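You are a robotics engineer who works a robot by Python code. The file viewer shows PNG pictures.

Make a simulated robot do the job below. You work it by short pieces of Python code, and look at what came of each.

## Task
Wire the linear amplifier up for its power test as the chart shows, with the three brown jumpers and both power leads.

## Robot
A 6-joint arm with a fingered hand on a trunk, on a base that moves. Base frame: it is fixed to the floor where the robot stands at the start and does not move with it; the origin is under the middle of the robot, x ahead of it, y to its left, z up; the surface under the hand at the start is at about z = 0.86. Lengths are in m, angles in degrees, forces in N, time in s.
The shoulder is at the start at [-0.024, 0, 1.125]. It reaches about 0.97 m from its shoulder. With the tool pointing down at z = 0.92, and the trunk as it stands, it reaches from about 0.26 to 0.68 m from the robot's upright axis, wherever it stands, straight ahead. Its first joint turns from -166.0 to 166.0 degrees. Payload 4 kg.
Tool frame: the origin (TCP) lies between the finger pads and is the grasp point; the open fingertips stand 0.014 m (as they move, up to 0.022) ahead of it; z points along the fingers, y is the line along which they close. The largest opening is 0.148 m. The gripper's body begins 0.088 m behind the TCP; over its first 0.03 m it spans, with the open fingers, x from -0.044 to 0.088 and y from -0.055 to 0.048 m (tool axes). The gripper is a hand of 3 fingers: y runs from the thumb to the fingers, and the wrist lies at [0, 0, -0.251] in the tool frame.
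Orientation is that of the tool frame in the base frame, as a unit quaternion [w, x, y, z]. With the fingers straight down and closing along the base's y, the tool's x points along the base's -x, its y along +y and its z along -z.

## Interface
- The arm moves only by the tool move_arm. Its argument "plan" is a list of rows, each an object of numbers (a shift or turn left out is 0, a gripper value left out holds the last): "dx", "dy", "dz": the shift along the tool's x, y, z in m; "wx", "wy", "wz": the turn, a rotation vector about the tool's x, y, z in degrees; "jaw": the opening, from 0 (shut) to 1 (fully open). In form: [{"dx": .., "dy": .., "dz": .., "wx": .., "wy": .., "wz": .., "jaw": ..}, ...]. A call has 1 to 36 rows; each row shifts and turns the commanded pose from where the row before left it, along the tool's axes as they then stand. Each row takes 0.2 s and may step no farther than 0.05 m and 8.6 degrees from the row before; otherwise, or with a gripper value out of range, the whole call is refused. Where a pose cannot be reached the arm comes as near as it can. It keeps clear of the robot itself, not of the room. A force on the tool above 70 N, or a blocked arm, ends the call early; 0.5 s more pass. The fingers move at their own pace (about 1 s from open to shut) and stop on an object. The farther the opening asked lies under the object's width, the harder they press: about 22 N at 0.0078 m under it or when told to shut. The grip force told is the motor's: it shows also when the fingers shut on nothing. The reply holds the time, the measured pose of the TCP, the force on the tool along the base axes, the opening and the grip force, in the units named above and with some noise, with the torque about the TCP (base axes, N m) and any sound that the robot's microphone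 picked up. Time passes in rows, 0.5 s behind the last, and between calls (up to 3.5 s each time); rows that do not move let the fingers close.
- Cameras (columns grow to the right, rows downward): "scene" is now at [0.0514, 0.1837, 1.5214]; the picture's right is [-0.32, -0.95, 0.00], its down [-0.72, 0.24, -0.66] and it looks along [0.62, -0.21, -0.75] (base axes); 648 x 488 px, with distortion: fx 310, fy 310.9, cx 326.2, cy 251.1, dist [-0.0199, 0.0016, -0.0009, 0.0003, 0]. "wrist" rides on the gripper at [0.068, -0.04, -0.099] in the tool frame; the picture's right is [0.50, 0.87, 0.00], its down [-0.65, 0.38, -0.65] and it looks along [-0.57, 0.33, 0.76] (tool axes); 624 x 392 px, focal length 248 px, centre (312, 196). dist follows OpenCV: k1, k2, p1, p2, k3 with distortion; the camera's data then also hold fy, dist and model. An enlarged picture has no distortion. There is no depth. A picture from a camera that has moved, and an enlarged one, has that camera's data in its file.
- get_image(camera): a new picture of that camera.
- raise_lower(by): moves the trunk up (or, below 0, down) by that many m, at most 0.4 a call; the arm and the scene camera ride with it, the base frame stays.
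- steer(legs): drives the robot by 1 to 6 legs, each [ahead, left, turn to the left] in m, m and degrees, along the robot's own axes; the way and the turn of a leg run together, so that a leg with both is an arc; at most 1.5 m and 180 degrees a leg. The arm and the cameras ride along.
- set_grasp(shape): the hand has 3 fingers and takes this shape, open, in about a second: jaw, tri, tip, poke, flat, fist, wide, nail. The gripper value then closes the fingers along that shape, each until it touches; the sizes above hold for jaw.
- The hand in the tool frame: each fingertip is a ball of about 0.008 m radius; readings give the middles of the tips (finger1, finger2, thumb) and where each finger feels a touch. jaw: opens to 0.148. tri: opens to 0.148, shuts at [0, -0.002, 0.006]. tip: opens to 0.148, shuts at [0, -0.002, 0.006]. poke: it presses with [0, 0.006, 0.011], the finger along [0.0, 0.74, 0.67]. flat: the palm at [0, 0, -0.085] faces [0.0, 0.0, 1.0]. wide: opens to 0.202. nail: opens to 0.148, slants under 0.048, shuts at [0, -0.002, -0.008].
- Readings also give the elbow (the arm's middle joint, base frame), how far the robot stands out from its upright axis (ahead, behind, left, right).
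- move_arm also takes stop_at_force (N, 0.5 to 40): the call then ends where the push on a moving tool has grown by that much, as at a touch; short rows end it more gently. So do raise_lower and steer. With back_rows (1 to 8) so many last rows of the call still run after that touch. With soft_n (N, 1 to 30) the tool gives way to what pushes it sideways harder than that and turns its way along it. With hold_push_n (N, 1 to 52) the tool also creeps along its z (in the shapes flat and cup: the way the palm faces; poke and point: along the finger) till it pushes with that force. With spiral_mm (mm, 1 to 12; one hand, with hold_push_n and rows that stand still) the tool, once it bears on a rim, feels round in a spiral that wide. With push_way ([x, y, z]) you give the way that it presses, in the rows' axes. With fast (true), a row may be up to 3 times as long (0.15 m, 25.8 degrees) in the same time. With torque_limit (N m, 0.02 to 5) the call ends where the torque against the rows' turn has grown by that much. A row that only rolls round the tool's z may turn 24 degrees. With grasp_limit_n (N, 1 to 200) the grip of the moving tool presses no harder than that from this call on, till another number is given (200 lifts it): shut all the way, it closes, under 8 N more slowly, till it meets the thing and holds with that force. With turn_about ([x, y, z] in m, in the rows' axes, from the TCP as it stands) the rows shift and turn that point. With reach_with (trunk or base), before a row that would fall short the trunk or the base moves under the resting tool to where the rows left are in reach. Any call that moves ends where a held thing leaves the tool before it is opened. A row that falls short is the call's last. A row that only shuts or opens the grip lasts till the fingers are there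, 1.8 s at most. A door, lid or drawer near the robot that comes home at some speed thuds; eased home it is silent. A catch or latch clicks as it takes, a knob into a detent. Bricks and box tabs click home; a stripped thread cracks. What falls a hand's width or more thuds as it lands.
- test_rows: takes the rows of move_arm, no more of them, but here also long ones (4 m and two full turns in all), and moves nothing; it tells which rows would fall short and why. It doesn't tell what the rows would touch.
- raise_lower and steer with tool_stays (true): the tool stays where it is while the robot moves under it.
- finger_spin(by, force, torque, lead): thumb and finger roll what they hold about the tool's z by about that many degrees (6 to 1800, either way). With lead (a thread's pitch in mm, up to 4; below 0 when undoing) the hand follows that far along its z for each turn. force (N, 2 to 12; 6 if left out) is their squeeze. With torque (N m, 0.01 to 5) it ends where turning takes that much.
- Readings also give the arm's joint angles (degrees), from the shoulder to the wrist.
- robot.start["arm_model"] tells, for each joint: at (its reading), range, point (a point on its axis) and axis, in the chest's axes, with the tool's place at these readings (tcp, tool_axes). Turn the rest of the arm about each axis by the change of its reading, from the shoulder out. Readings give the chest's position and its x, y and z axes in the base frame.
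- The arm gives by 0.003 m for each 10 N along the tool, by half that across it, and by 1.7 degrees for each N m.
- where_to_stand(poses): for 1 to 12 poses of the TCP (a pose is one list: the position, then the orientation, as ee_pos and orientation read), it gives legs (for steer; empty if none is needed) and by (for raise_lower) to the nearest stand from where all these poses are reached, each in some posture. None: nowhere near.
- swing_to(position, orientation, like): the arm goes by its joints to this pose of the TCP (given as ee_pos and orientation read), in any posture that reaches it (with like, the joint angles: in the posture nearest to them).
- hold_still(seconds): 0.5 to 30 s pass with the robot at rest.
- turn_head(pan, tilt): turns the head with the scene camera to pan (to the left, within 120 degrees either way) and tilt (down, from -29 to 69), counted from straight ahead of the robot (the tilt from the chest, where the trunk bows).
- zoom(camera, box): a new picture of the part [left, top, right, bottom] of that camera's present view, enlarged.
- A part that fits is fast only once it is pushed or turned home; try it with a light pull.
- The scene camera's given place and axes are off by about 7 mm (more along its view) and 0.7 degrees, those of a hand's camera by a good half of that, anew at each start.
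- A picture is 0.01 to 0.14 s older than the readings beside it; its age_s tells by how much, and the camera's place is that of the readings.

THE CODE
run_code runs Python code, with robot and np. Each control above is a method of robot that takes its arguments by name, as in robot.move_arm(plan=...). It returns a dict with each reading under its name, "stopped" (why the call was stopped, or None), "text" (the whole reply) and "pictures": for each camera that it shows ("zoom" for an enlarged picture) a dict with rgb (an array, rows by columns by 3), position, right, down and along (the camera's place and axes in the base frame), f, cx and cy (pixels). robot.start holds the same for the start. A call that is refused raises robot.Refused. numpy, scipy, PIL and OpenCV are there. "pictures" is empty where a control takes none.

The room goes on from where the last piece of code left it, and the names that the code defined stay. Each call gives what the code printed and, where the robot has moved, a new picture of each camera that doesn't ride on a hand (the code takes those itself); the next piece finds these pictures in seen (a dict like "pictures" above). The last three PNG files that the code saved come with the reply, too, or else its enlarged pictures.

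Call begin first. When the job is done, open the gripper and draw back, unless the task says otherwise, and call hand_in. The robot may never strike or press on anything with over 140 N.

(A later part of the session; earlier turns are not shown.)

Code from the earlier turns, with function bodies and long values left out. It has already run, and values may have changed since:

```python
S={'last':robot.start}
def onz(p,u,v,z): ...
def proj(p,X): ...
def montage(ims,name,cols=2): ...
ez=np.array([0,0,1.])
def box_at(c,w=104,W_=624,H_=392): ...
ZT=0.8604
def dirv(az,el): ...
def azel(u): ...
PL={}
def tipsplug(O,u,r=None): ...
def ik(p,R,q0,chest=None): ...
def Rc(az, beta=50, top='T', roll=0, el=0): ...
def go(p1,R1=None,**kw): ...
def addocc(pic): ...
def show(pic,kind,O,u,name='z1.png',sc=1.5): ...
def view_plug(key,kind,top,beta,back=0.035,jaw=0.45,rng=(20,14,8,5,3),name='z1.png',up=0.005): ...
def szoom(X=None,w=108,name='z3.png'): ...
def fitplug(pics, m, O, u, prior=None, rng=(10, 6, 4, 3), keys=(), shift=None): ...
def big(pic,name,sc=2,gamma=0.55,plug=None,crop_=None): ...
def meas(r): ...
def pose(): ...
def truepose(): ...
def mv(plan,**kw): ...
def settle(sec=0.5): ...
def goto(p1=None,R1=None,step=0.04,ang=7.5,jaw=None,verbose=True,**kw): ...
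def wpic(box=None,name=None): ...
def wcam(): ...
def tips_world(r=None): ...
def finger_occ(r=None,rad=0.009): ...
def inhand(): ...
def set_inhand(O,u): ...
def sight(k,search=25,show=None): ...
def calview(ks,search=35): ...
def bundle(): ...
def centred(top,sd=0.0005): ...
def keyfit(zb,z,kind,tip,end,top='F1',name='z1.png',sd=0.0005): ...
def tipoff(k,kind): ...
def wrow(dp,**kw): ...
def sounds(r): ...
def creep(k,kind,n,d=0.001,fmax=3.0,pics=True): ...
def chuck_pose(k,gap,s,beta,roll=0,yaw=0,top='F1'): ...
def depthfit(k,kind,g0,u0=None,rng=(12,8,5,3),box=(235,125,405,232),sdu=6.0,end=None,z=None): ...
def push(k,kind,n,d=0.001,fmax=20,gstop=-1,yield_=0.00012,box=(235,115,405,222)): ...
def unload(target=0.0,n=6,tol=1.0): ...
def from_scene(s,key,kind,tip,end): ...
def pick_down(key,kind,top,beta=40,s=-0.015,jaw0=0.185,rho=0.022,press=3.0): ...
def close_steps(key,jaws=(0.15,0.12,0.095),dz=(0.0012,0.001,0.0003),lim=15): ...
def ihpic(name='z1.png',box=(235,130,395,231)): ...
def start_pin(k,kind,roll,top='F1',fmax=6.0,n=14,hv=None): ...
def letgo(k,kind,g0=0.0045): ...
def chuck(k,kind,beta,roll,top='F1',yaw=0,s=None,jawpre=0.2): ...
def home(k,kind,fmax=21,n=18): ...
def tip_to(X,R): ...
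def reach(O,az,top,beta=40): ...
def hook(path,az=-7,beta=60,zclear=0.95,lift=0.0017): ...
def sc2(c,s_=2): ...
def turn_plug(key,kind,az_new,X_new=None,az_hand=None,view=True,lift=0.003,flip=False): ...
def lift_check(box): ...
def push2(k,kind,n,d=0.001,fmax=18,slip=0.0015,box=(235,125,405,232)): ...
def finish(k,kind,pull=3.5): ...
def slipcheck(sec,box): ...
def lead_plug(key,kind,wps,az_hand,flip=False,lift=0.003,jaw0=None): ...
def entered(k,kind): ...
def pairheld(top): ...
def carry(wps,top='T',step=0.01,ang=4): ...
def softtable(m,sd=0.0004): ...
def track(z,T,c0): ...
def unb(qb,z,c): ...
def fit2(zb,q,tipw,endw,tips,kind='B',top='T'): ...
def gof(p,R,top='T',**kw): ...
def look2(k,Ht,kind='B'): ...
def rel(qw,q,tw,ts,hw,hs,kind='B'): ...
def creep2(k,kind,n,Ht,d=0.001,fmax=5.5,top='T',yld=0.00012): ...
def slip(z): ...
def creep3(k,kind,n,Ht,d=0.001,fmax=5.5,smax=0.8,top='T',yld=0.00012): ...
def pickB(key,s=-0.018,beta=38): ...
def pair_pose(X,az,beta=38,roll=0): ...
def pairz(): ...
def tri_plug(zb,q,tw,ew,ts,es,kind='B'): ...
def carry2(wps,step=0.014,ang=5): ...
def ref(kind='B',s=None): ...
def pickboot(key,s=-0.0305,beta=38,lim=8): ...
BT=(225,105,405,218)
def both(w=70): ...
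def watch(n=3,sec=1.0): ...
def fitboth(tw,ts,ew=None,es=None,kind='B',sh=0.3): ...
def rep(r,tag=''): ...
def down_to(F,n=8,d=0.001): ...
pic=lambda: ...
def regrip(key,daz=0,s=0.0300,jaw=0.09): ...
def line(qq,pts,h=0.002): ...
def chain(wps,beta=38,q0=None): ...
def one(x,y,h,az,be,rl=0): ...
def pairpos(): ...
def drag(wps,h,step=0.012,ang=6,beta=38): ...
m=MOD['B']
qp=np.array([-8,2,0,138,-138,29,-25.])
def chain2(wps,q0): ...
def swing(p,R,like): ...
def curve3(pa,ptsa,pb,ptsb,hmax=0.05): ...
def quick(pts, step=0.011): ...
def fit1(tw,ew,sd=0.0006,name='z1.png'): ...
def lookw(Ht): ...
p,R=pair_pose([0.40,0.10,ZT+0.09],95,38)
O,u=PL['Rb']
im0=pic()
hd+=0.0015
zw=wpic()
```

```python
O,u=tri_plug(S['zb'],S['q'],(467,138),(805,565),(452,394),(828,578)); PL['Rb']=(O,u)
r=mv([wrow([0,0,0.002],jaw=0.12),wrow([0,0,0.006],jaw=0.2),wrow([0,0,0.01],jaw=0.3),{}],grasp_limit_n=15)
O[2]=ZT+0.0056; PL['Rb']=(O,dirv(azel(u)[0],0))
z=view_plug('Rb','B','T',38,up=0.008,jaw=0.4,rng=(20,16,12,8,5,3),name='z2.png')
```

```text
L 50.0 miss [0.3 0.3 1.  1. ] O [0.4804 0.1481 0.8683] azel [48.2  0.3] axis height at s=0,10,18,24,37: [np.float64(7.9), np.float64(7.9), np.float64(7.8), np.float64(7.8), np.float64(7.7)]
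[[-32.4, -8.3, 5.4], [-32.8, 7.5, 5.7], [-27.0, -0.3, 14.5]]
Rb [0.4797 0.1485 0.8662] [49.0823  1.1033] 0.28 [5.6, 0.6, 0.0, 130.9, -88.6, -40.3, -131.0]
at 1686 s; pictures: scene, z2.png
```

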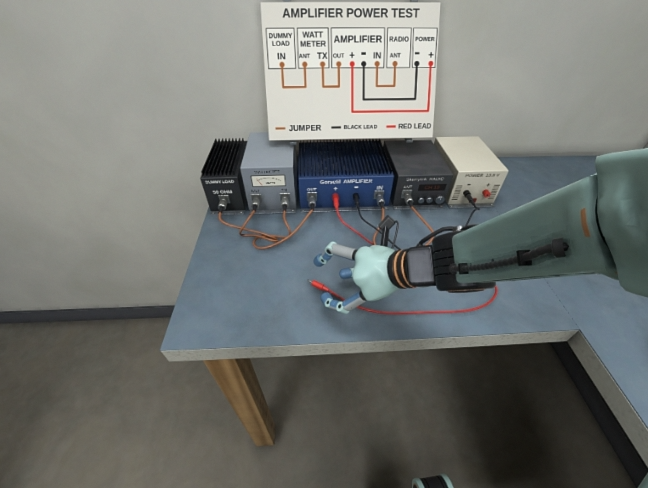

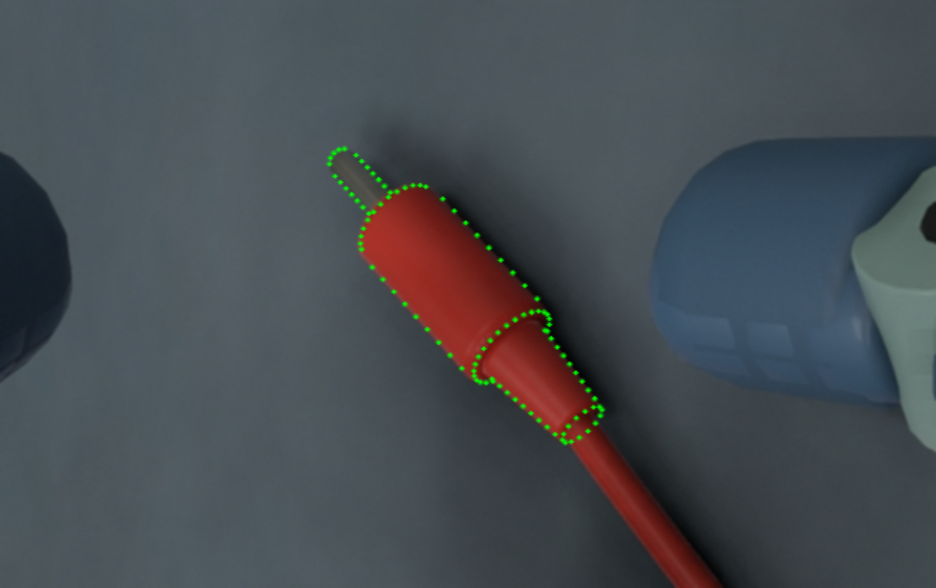

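```python
pickboot('Rb',s=-0.0315,lim=5); rep(S['last']); ims=[pic()]
r=mv([wrow([0,0,0.0015]),wrow([0,0,0.0012]),{}]); hd=pairpos()[2]; print(hd-ZT,pairz())
for wp in [(0.48,0.115,32),(0.495,0.075,18),(0.497,0.025,9)]:
    ok=drag([wp],hd); ims.append(pic())
    if not ok: break
montage(ims,'m1.png'); print(S['last']['joint angles'])
```

```text
w 0.0211 g 0.1 ['mean force: [-0.72, -0.18, 6.19]', 'touch: [[0.0188, 0.0148, 0.0113], [-0.0186, 0.0171, 0.0112], -]']
[[-33.0, -16.0, 4.4], [-33.2, 16.2, 3.6], [-16.1, 0.7, 25.4]]
w 0.0156 g 0.0 ['mean force: [0.05, 0.17, 3.9]', 'touch: [[0.0159, 0.0142, 0.0108], [-0.0158, 0.0141, 0.0109], -]']
[[-32.6, -15.0, 3.9], [-32.3, 12.3, 3.3], [-17.3, -0.9, 21.3]]
w 0.0116 g 0.1 ['mean force: [0.49, 0.76, 5.05]', 'touch: [[0.0151, 0.0133, 0.0107], [-0.0154, 0.0133, 0.0109], -]']
[[-29.7, -11.9, 3.1], [-30.8, 11.7, 4.0], [-17.9, -0.2, 19.6]]
w 0.0093 g 0.1 ['mean force: [0.3, -0.33, 4.92]', 'touch: [[0.011, 0.0116, 0.0107], [-0.011, 0.01, 0.0099], -]']
[[-30.2, -10.4, 3.5], [-30.3, 9.5, 3.7], [-18.8, -0.1, 16.8]]
w 0.0075 g 7.1 ['mean force: [-0.61, -0.2, 1.62]', 'touch: [[0.0039, 0.0021, 0.0053], [-0.0045, 0.0031, 0.0061], -]']
[[-30.0, -8.6, 3.1], [-30.0, 8.3, 3.4], [-23.8, 0.0, 11.3]]
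w 0.0068 g 4.3 ['mean force: [-0.54, -1.3, 2.88]', 'touch: [[0.0037, 0.0017, 0.0056], [-0.0034, 0.0024, 0.0054], [-0.0006, -0.0031, 0.0067]]']
[[-29.7, -9.2, 3.9], [-29.9, 9.8, 4.1], [-24.2, 0.2, 12.2]]
4.9 0.007 [[0.0083, 0.0019, 0.0051], [-0.009, 0.002, 0.0047], [0.0007, -0.0078, 0.004]] [[0.0044, 0.003, 0.0061], [-0.0047, 0.0029, 0.0063], [0.0003, -0.0045, 0.0076]]
 9.1 g 4.9 w 0.007 F [0.13, -0.69, 5.2] [[8.3, 1.9, 5.1], [-9.0, 2.0, 4.7], [0.7, -7.8, 4.0]] [[4.4, 3.0, 6.1], [-4.7, 2.9, 6.3], [0.3, -4.5, 7.6]] 
0.009118465819555666 9.1
(0.48, 0.115, 32) 9.1 g 4.7 w 0.0071 F None [[9.2, 2.5, 5.1], [-9.3, 2.9, 4.8], [-0.6, -7.8, 4.2]] [[2.8, 3.1, 6.1], [-3.7, 3.6, 5.7], None] 
(0.495, 0.075, 18) 9.1 g 5.2 w 0.0071 F None [[9.2, 2.5, 5.1], [-9.3, 2.9, 4.8], [-0.6, -7.8, 4.2]] [[3.5, 3.5, 6.5], [-3.8, 3.4, 6.1], None] 
stop stopped in row 5: the held thing left the tool; the commande
lost 10.1 g 5.4 w 0.0044 F [-0.45, -1.09, 1.9] [[7.8, 3.3, 4.2], [-7.3, 3.0, 5.0], [0.5, -8.2, 5.1]] [[3.5, 1.4, 8.2], None, None] 
[0.2, 3.5, 0.0, 136.0, -24.6, -24.9, -165.1]
at 1710 s; pictures: scene, m1.png
```

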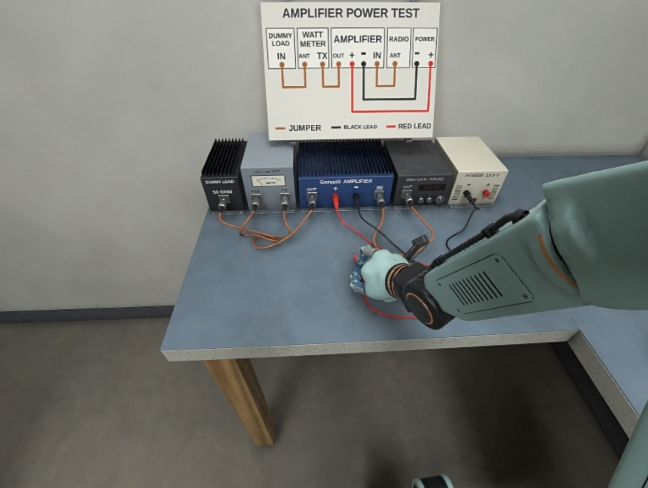

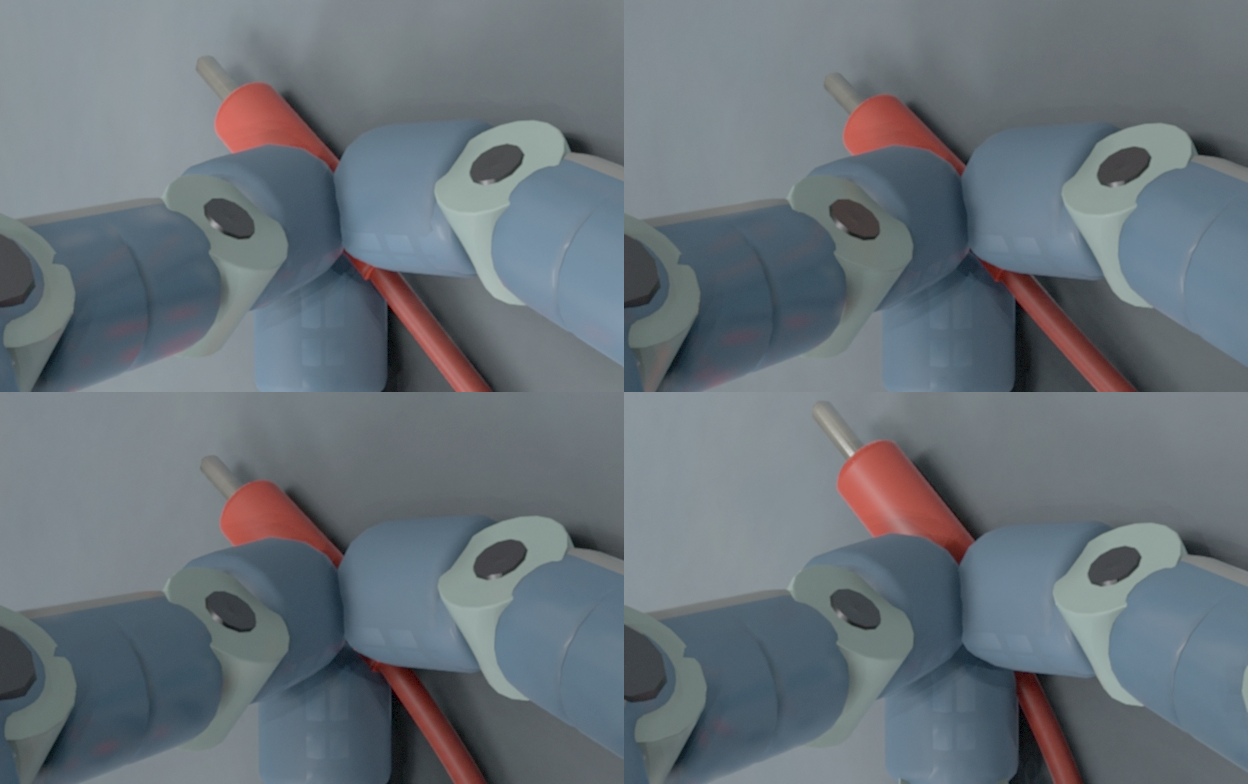

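```python
print(pairpos())
r=mv([wrow([0,0,0.001],jaw=0.1),wrow([0,0,0.004],jaw=0.18),wrow([0,0,0.01],jaw=0.3),wrow([0,0,0.015],jaw=0.4),{}],grasp_limit_n=15)
r=settle(); zw=wpic(); qw=big(zw,'z2.png',2)
p,R=pair_pose([0.49,0.0,ZT+0.14],35,36); r=go(p,R,step=0.03); print(r['joint angles'])
s2=szoom(np.array([0.47,0.0,ZT]),200,None); q2=big(s2,'z1.png',2)
```

```text
[0.4956 0.0411 0.8707]
[20.8, -5.2, 0.0, 121.3, -101.9, -46.3, -109.9]
at 1714 s; pictures: scene, z2.png, z1.png
```

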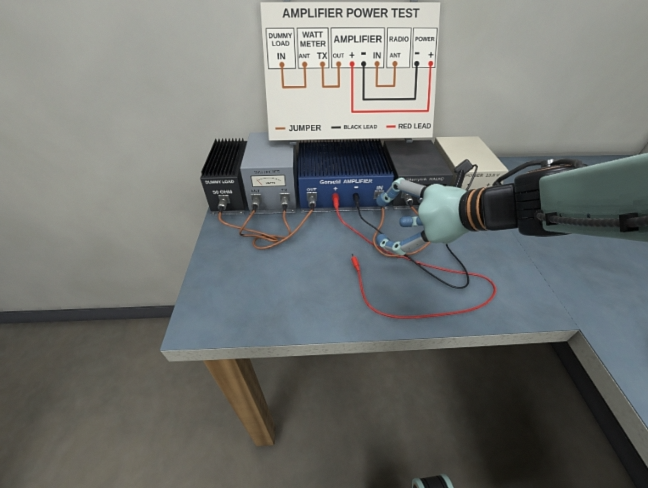

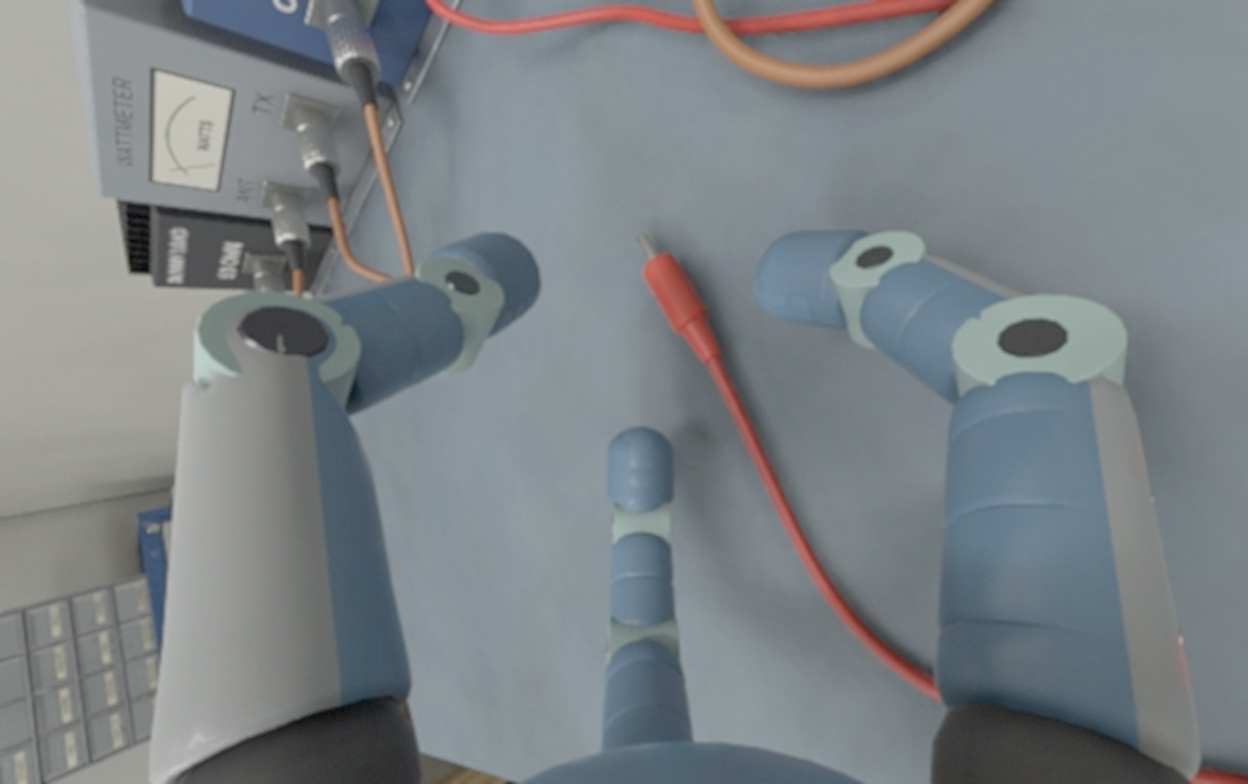

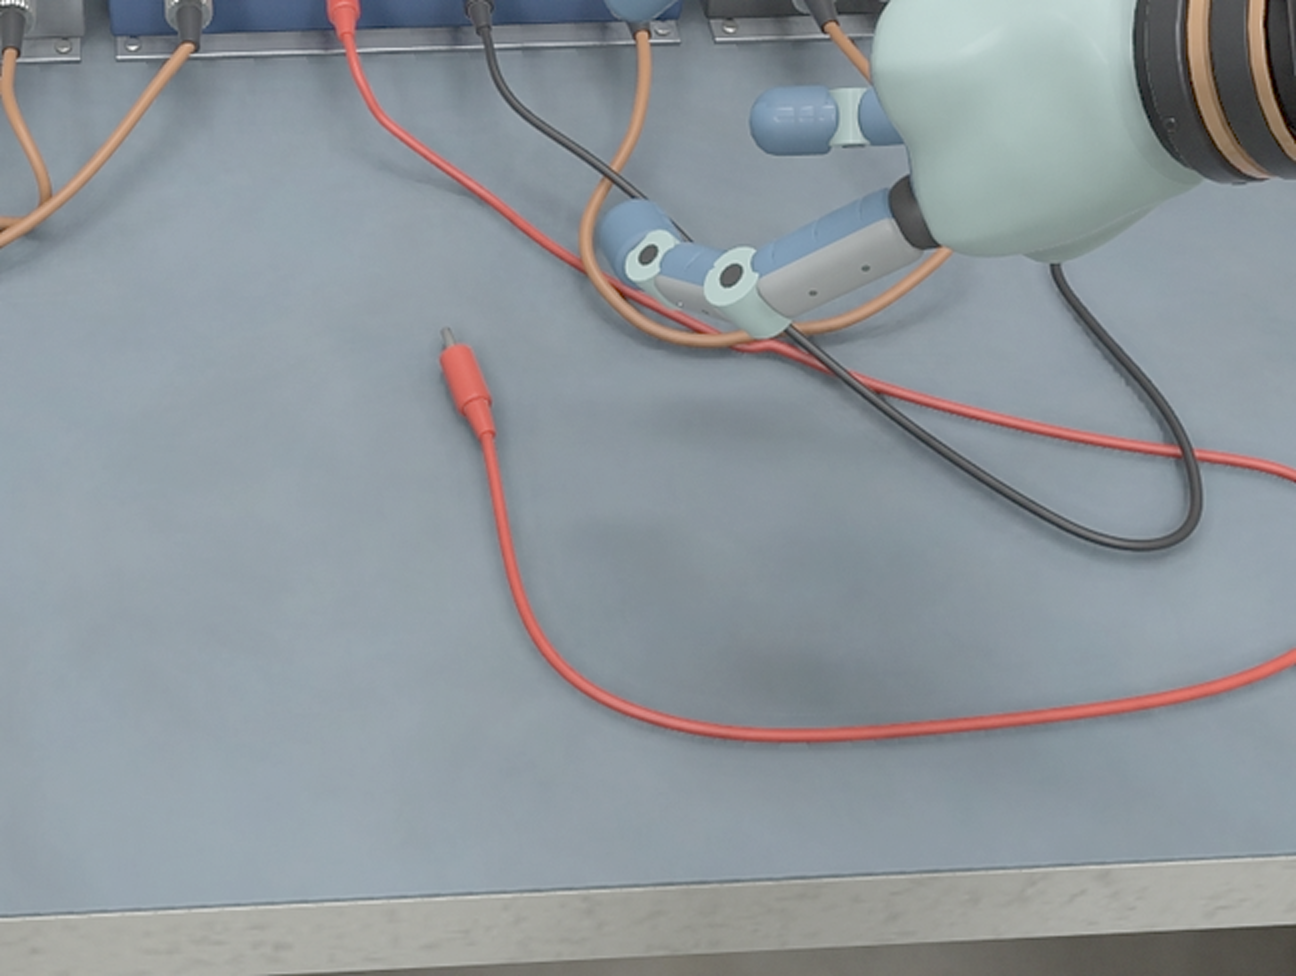

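```python
T_=onz(qw,644,239,ZT+0.0058); E_=onz(qw,713,358,ZT+0.0058); u=(T_-E_)/np.linalg.norm(T_-E_); O=T_-0.0125*u; print(O,azel(u),np.linalg.norm(T_-E_)); PL['Rb']=(O,u)
chain2([(0.47,0.04,0.13,-17,36,0),(0.47,0.046,0.04,-6,38,0),(0.50,0.043,0.01,-8,38,0),(0.50,0.043,0.01,-5,38,0),(0.497,0.005,0.01,-24,38,0),(0.519,-0.023,0.01,-25,44,0)],qp)
p,R=pair_pose([0.48,0.03,ZT+0.14],22,36); r=go(p,R,step=0.03); print(r['joint angles'])
p,R=pair_pose([0.47,0.04,ZT+0.14],-15,36); qq,e=ik(p,R,np.array([-15,-14,0,132,-86,26,-76.])); print(qq,e)
swing(p,R,qq)
Pb=O-0.032*u; p,R=pair_pose(Pb+[-0.022,0.003,0.035],-7,38); r=go(p,R,step=0.02,jaw=0.4); r=settle(); print(r['joint angles'])
z=addocc(wpic(box_at(proj(wcam(),O-0.015*u),170))); O,u,e=fitplug([z],m,O,u,softtable(m),rng=(16,12,8,5,3)); print(O,azel(u),e); PL['Rb']=(O,u); show(z,'B',O,u,'z2.png')
```

```text
[0.5316 0.0493 0.8662] [1.9863 0.    ] 0.04871765122069208
(0.47, 0.04, 0.13, -17, 36, 0) [-21. -11.   0. 131. -90.  32. -69.] 0.0
(0.47, 0.046, 0.04, -6, 38, 0) [ -14.   -3.    0.  139. -136.   25.  -31.] 0.0
(0.5, 0.043, 0.01, -8, 38, 0) [ -13.    5.    0.  135. -139.   28.  -26.] 0.0
(0.5, 0.043, 0.01, -5, 38, 0) [ -11.    4.    0.  135. -147.   26.  -22.] 0.0
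(0.497, 0.005, 0.01, -24, 38, 0) [ -15.    6.    0.  132. -114.   35.  -37.] 0.0
(0.519, -0.023, 0.01, -25, 44, 0) [  -9.    7.    0.  125. -102.   25.  -54.] 0.0
[9.8, -12.3, 0.0, 129.3, -91.9, -26.7, -106.2]
[-19.8456 -13.0827   0.     130.6767 -88.7855  29.8888 -72.9835] 7.578900895963024e-08
[-19.5, -13.2, 0.0, 130.7, -88.9, 29.5, -73.2] None [ 0.0003 -0.001   0.0005]
[-15.1, -2.0, 0.0, 136.9, -130.5, 25.3, -35.1]
[0.5326 0.0496 0.866 ] [2.379  0.8653] 0.25595774292853546
at 1719 s; pictures: scene, z2.png
```

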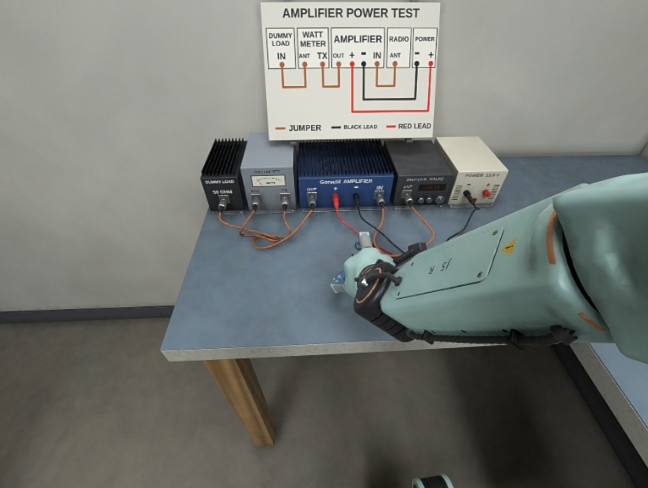

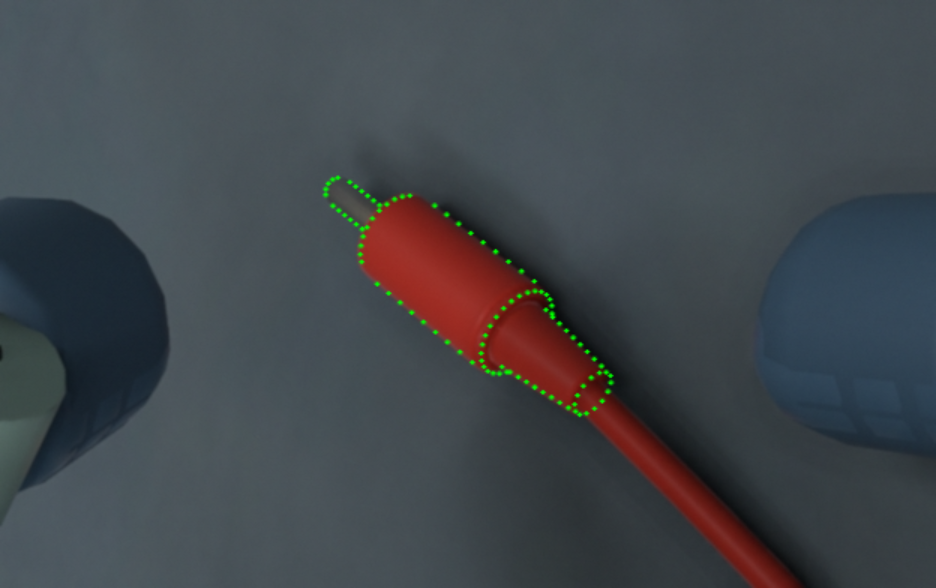

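```python
O,u=PL['Rb']; un=dirv(-2,0); PL['Rb']=(O-0.032*u+0.032*un,un)
pickboot('Rb',s=-0.0318,lim=6); rep(S['last']); ims=[pic()]
r=mv([wrow([0,0,0.0015]),wrow([0,0,0.0015])]); hd=pairpos()[2]
ok=drag([(0.494,0.012,-23)],hd); ims.append(pic())
uh=dirv(-23,0); AN=np.array([0.5292,-0.029,ZT+0.0075]); Xt=AN-0.011*uh
if ok and pairheld('T') and S['last']['width']>=0.0062:
    X0=pairpos()
    r=quick([(np.array([X0[0],X0[1],ZT+0.024]),0.005),(np.array([Xt[0]-0.009,Xt[1]+0.006,ZT+0.024]),0.01),(np.array([Xt[0]-0.006,Xt[1]+0.003,ZT+0.020]),0.005),(np.array([Xt[0],Xt[1],ZT+0.019]),0.004),(np.array([Xt[0],Xt[1],ZT+0.016]),0.003)])
    rep(r,'placed'); ims.append(pic())
montage(ims,'m1.png'); z=wpic([195,70,435,221]); big(z,'z1.png',2);
```

```text
w 0.0216 g 0.0 ['mean force: [0.05, -0.08, 6.12]', 'touch: [[0.019, 0.016, 0.0113], [-0.0182, 0.0164, 0.011], -]']
[[-32.8, -16.8, 3.8], [-31.9, 17.0, 4.3], [-15.5, 0.2, 26.3]]
w 0.0162 g 0.1 ['mean force: [0.13, -0.68, 4.22]', 'touch: [[0.0172, 0.0149, 0.0112], [-0.0159, 0.0136, 0.011], -]']
[[-32.5, -14.0, 3.2], [-31.1, 13.0, 4.1], [-16.7, -0.3, 21.8]]
w 0.0129 g 0.0 ['mean force: [-0.35, 0.01, 4.51]', 'touch: [[0.0137, 0.013, 0.0116], [-0.0137, 0.0137, 0.0109], -]']
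[[-29.4, -11.7, 4.6], [-29.8, 11.3, 4.1], [-17.2, 0.2, 20.8]]
w 0.0081 g 0.1 ['mean force: [-0.3, 0.26, 2.77]', 'touch: [[0.011, 0.0105, 0.0094], [-0.0107, 0.0119, 0.0102], -]']
[[-29.2, -10.0, 2.4], [-29.7, 10.2, 2.5], [-18.7, 0.4, 16.9]]
w 0.0066 g 4.4 ['mean force: [-0.44, -0.22, 1.58]', 'touch: [[0.0042, 0.0034, 0.0058], [-0.0031, 0.0032, 0.0058], -]']
[[-30.3, -8.4, 3.8], [-29.8, 9.6, 2.8], [-24.5, 0.3, 11.8]]
w 0.0052 g 6.3 ['mean force: [-0.42, -0.34, 2.64]', 'touch: [[0.0049, 0.0026, 0.0057], [-0.0042, 0.0019, 0.0069], -]']
[[-29.7, -8.1, 4.6], [-29.2, 9.9, 3.7], [-22.4, 0.2, 13.5]]
6.5 0.0053 [[0.0095, 0.0023, 0.0051], [-0.009, 0.0019, 0.0049], [0.0, -0.0084, 0.0045]] [[0.0048, 0.0028, 0.0061], [-0.0046, 0.0029, 0.0073], None]
 9.0 g 6.5 w 0.0053 F [-0.76, -0.12, 3.81] [[9.5, 2.3, 5.1], [-9.0, 1.9, 4.9], [0.0, -8.4, 4.5]] [[4.8, 2.8, 6.1], [-4.6, 2.9, 7.3], None] 
stop stopped in row 4: the held thing left the tool; the commande
(0.494, 0.012, -23) 9.1 g 5.8 w 0.0059 F None [[8.0, 3.3, 5.1], [-7.9, 2.8, 4.9], [-0.1, -7.0, 3.4]] [[2.5, 1.9, 6.4], [-3.3, 2.7, 5.8], None]
at 1742 s; pictures: scene, m1.png, z1.png
```

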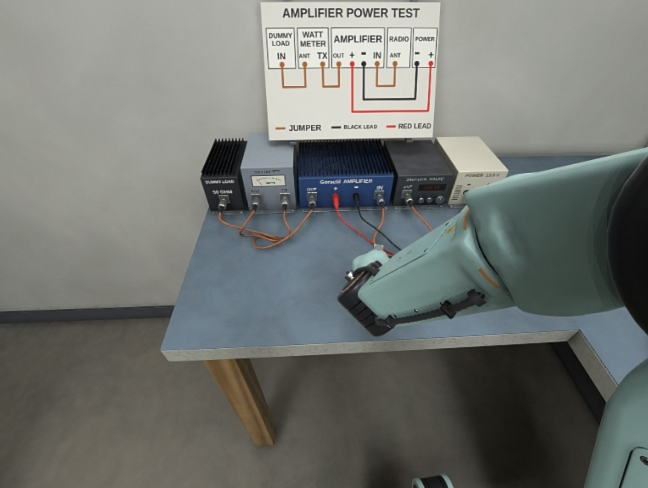

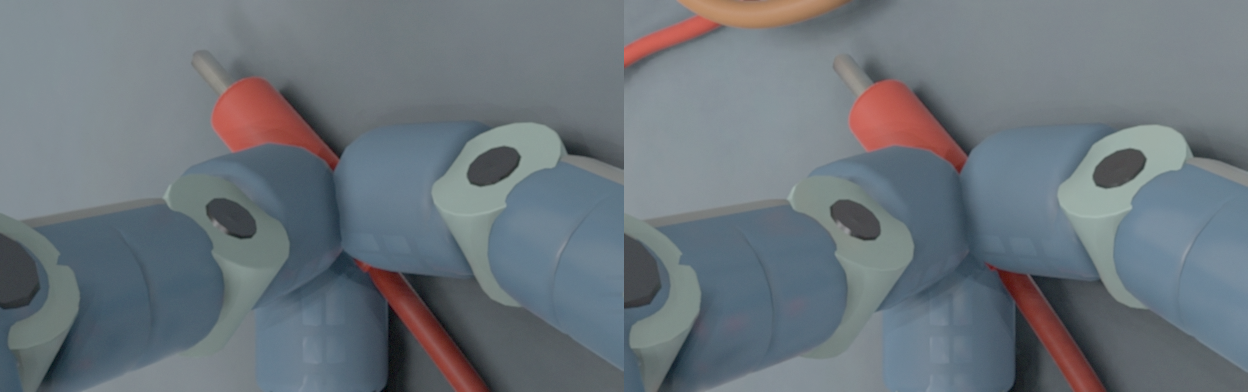

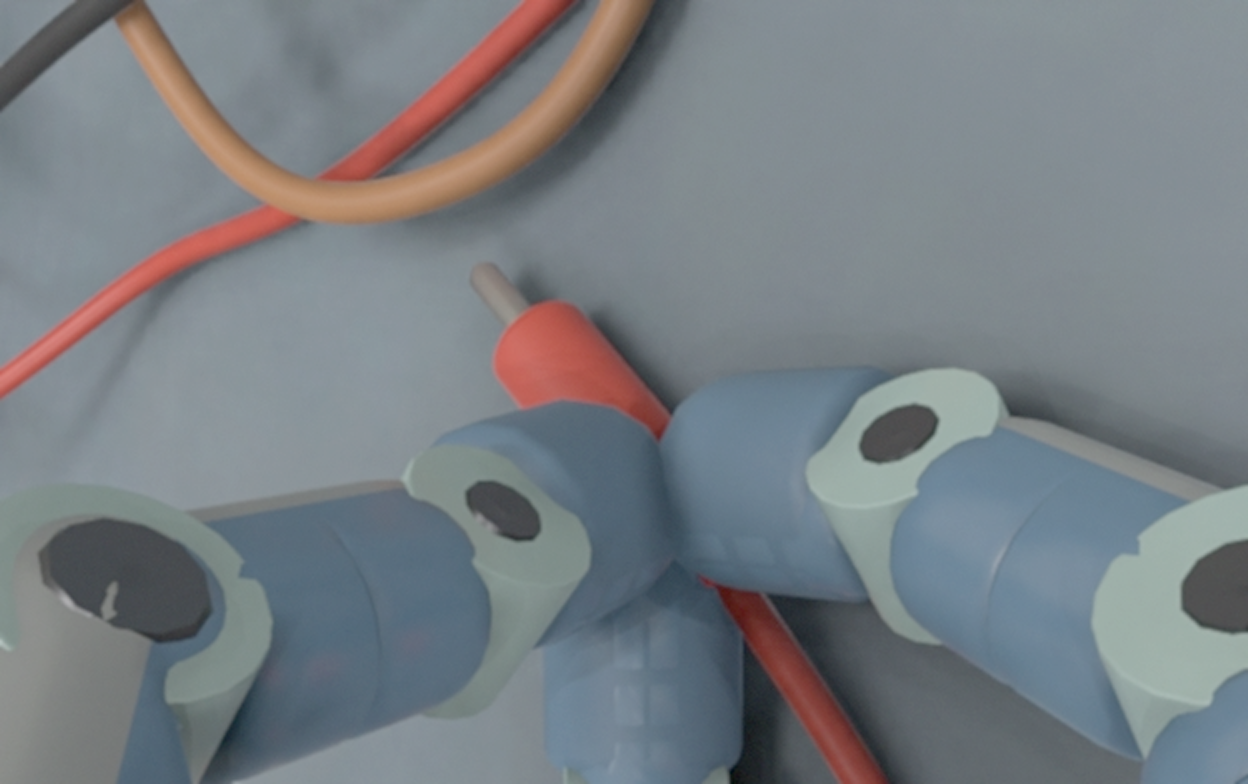

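```python
X0=pairpos(); mv([{'jaw':0.0}],grasp_limit_n=7)
r=quick([(np.array([X0[0],X0[1],ZT+0.023]),0.005),(np.array([Xt[0]-0.009,Xt[1]+0.006,ZT+0.023]),0.01),(np.array([Xt[0]-0.006,Xt[1]+0.003,ZT+0.020]),0.005),(np.array([Xt[0],Xt[1],ZT+0.019]),0.004),(np.array([Xt[0],Xt[1],ZT+0.016]),0.003)])
r=settle(); rep(r,'placed'); print(pairpos()); z=wpic([195,70,435,221]); big(z,'z1.png',2);
```

```text
placed 16.1 g 6.7 w 0.0033 F [-0.21, -0.05, -0.15] [[8.6, 2.8, 4.5], [-7.9, 2.8, 4.9], [0.2, -6.1, 5.5]] [[3.0, 2.1, 6.1], [-3.0, 1.9, 5.7], None] 
[ 0.5193 -0.024   0.8765]
at 1746 s; pictures: scene, z1.png
```

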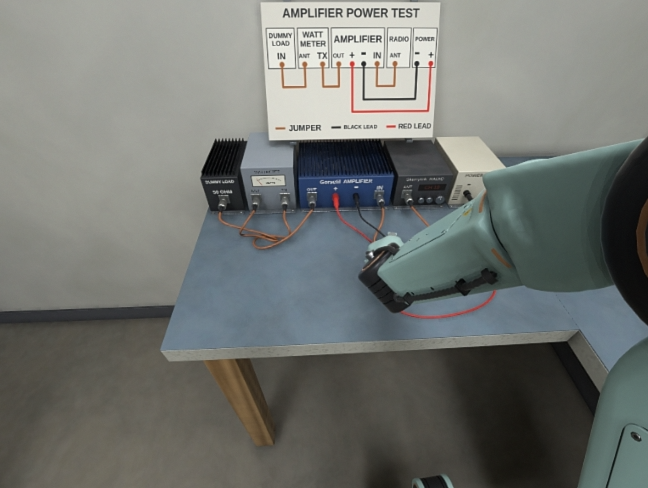

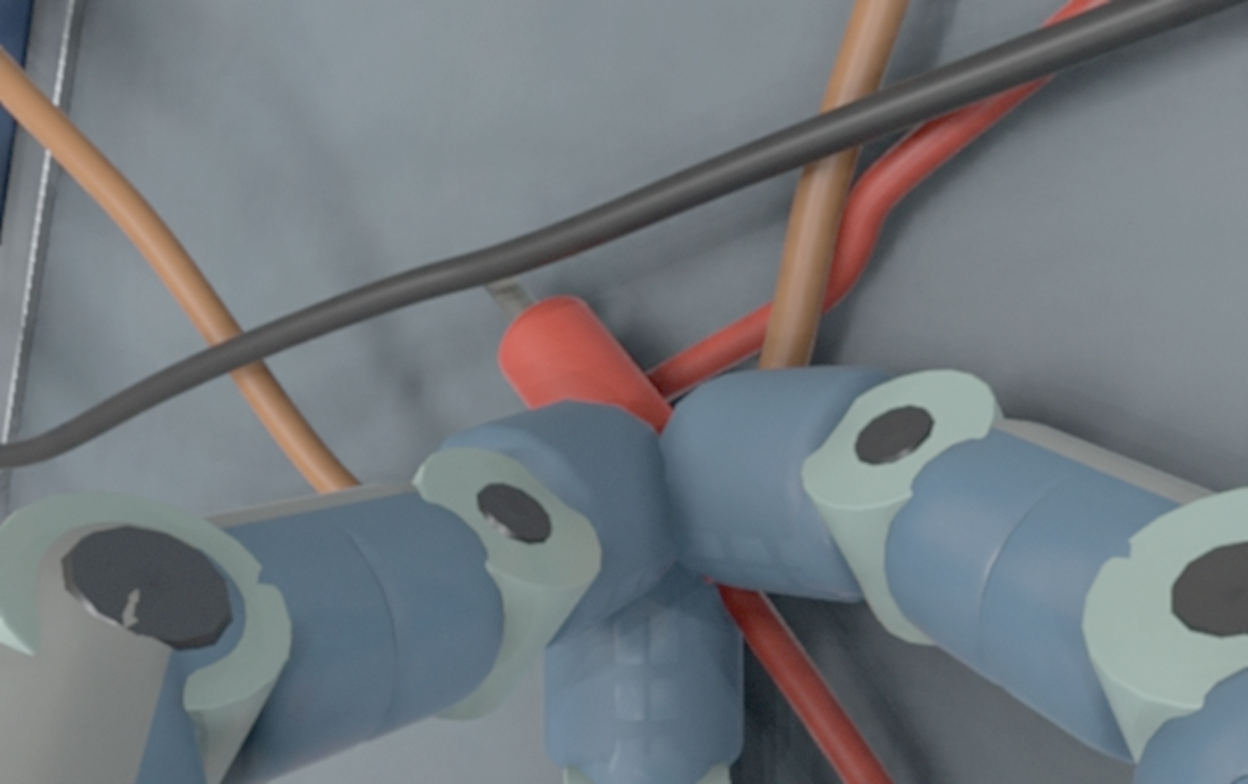

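```python
down_to(0.5,n=2)
r=mv([wrow([0,0,0.0025],jaw=0.09),{},{}],grasp_limit_n=15); r=settle(); rep(r,'loose')
z=addocc(wpic(list(BT))); S['z']=z; S['zb']=big(z,'z1.png',2)
```

```text
15.1 g 6.7 w 0.0033 F [0.49, 0.01, -0.12] [[8.6, 2.8, 4.5], [-7.9, 2.8, 4.9], [0.2, -6.1, 5.5]] [[2.9, 1.8, 5.7], [-3.2, 2.3, 6.1], None] 
 14.1 g 6.7 w 0.0033 F [0.22, -0.09, 0.1] [[8.6, 2.8, 4.5], [-7.9, 2.8, 4.9], [0.2, -6.1, 5.5]] [[3.3, 2.6, 6.1], [-2.6, 2.6, 6.0], None] 
loose 13.1 g 0.1 w 0.0149 F [0.21, -0.11, -0.28] [[13.5, 7.4, 5.2], [-12.7, 6.9, 4.9], [0.1, -13.9, 6.7]] []
at 1749 s; pictures: scene, z1.png
```

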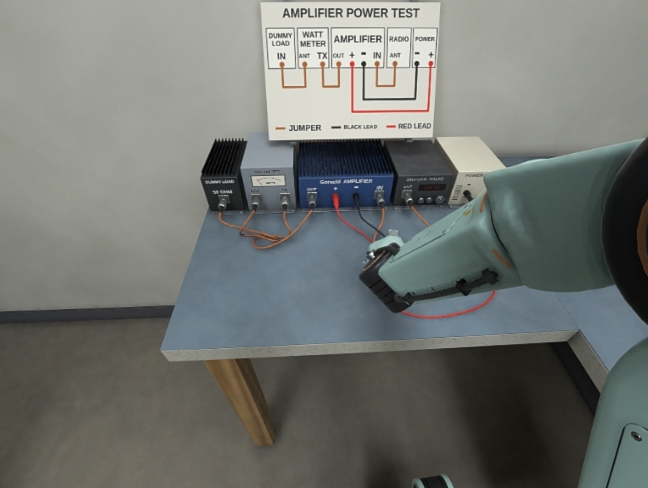

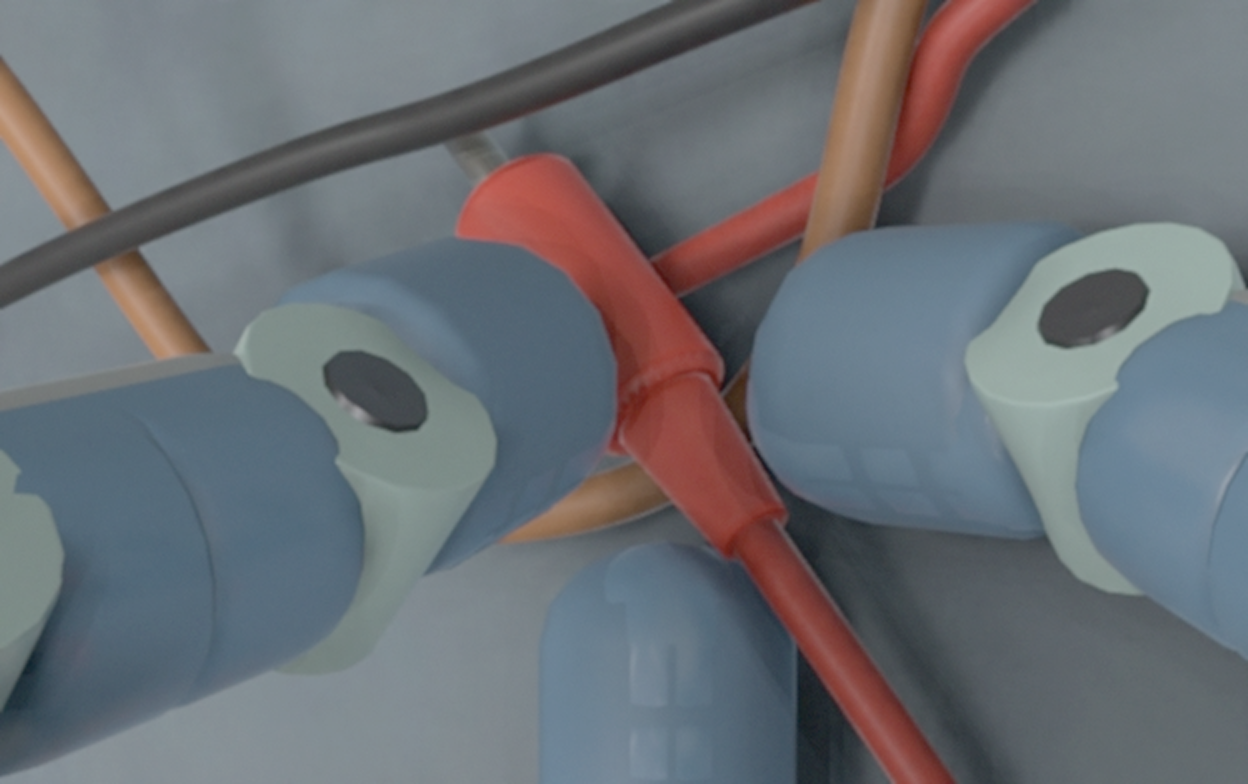

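```python
z=S['z']; u0=dirv(-23,-3); O0=pairpos()+0.032*u0+[0,0,-0.004]
ks=[(0,0.0)+unb(S['zb'],z,(515,212)),(0,-m['L']-m['bl'])+unb(S['zb'],z,(757,533))]*1
O,u,e=fitplug([z],m,O0,u0,centred('T',0.002),rng=(10,8,5,3),keys=ks[1:]*2); print(O,azel(u),e,tipsplug(O,u).tolist(),'h',[round((O-s_*u)[2]*1000-ZT*1000,1) for s_ in (-0.013,0,0.01,0.02,0.032)]); big(z,'z1.png',2,plug=('B',O,u)); PL['Rb']=(O,u)
l=np.cross(ez,u); l/=np.linalg.norm(l)
for nm,pts,h in (('jumper',[(520,520),(600,497),(655,478),(740,395),(835,230),(860,130)],0.0035),('red',[(670,275),(790,215)],0.002)):
    print(nm,[np.round([(onz(S['zb'],a,b,ZT+h)-O)@u*1000,(onz(S['zb'],a,b,ZT+h)-O)@l*1000],1).tolist() for a,b in pts])
```

```text
[ 0.5516 -0.0374  0.8719] [-23.4153  -1.5003] 0.26293111444618783 [[-37.1, -14.6, 0.3], [-37.3, 11.6, 0.8], [-23.4, -1.0, 16.5]] h [np.float64(11.2), np.float64(11.5), np.float64(11.8), np.float64(12.1), np.float64(12.4)]
jumper [[-12.9, 25.3], [-18.5, 16.3], [-21.9, 10.4], [-23.6, -1.1], [-21.4, -16.6], [-17.9, -23.4]]
red [[-10.0, -2.2], [-16.3, -14.0]]
at 1749 s; pictures: z1.png
```

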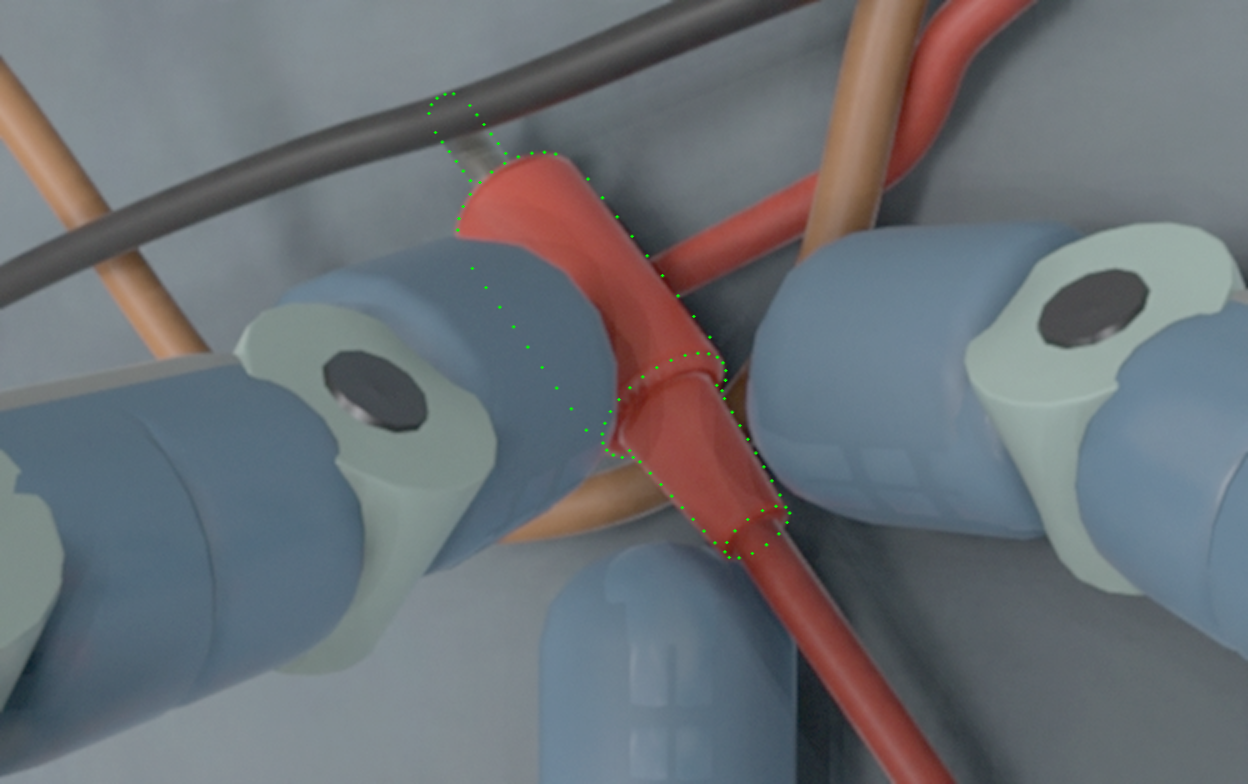

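```python
uh=np.array([u[0],u[1],0]); uh/=np.linalg.norm(uh); lh=np.cross(ez,uh)
T=tips_world(); Pc=0.5*(T[0]+T[1]); p,R=pose(); off=R.T@(Pc-p); R1=Rc(-23.4,41,'T')
r=goto(Pc+0.0032*uh+0.0007*lh-R1@off,R1,step=0.002,ang=2,verbose=False); r=settle(); rep(r); ims=[pic()]
for i in range(7):
    r=mv([wrow(np.array([0,0,-0.001])),{},{}]); rep(r)
    if r['mean force'][2]>1.3: break
print(tipsplug(O,u).tolist())
z=addocc(wpic(list(BT))); S['z']=z; S['zb']=big(z,'z1.png',2,plug=('B',O,u))
```

```text
13.1 g 0.0 w 0.015 F [-0.35, -0.09, -0.33] [[13.5, 7.4, 5.2], [-12.7, 6.9, 4.9], [0.1, -13.9, 6.7]] [] 
 12.1 g 0.1 w 0.015 F [-0.09, -0.3, -0.08] [[13.5, 7.4, 5.2], [-12.7, 6.9, 4.9], [0.1, -13.9, 6.7]] [] 
 11.1 g 0.1 w 0.015 F [0.16, 0.37, -0.04] [[13.5, 7.4, 5.2], [-12.7, 6.9, 4.9], [0.1, -13.9, 6.7]] [] 
 10.1 g 0.0 w 0.015 F [0.09, 0.32, 0.46] [[13.5, 7.4, 5.2], [-12.7, 6.9, 4.9], [0.1, -13.9, 6.7]] [] 
 8.9 g 0.0 w 0.0141 F [-0.19, -0.02, 1.45] [[12.8, 6.1, 6.1], [-12.8, 7.2, 5.8], [0.1, -13.9, 6.7]] [None, [-16.4, 14.8, 11.2], None] 
[[-32.5, -13.0, -3.2], [-33.4, 12.6, -3.8], [-19.3, -0.3, 11.9]]
at 1754 s; pictures: scene, z1.png
```

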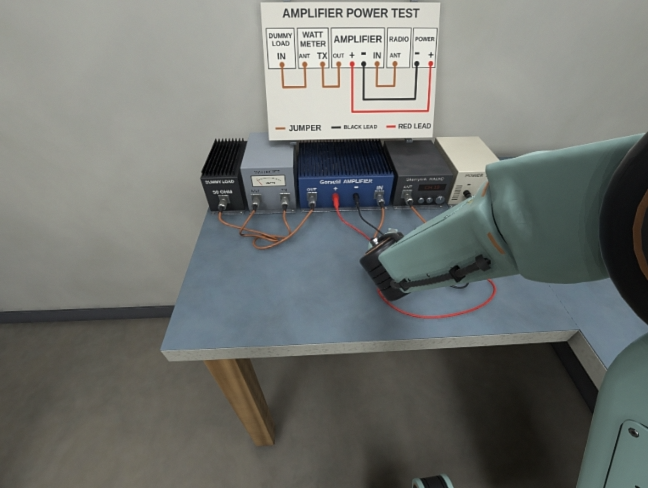

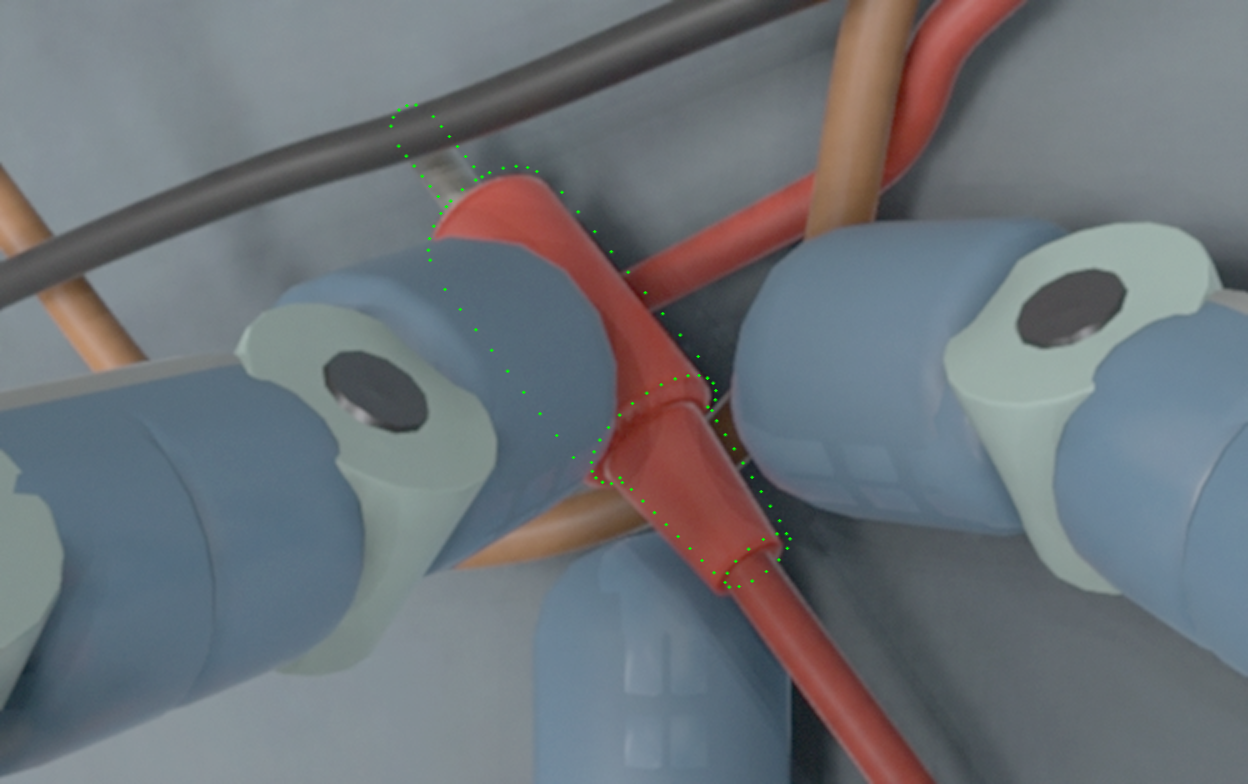

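```python
ims=[pic()]
r=mv([wrow([0,0,-0.0008],jaw=0.0),wrow([0,0,-0.0008]),wrow([0,0,-0.0007]),{},{},{}],grasp_limit_n=5.5); rep(r,'closing'); ims.append(pic())
r=settle(); rep(r,'closed'); print(tipsplug(O,u).tolist()); set_inhand(O,u)
z=addocc(wpic(list(BT))); S['z']=z; S['zb']=big(z,'z1.png',2,plug=('B',O,u))
```

```text
closing 10.8 g 6.3 w 0.0039 F [-0.54, -0.3, 4.76] [[9.5, 2.9, 5.8], [-9.2, 3.7, 5.8], [0.2, -11.1, 6.1]] [[4.0, 2.3, 7.1], [-3.1, 3.4, 6.1], [0.4, -7.0, 10.4]] 
closed 10.8 g 5.5 w 0.0039 F [-0.53, -0.42, 4.49] [[9.5, 2.9, 5.8], [-9.2, 3.7, 5.8], [0.2, -11.1, 6.1]] [[3.8, 2.7, 7.5], [-2.5, 3.3, 6.0], [-0.6, -6.8, 10.0]] 
[[-31.1, -10.0, -1.2], [-31.7, 8.7, -1.8], [-22.0, -0.7, 9.4]]
at 1756 s; pictures: scene, z1.png
```

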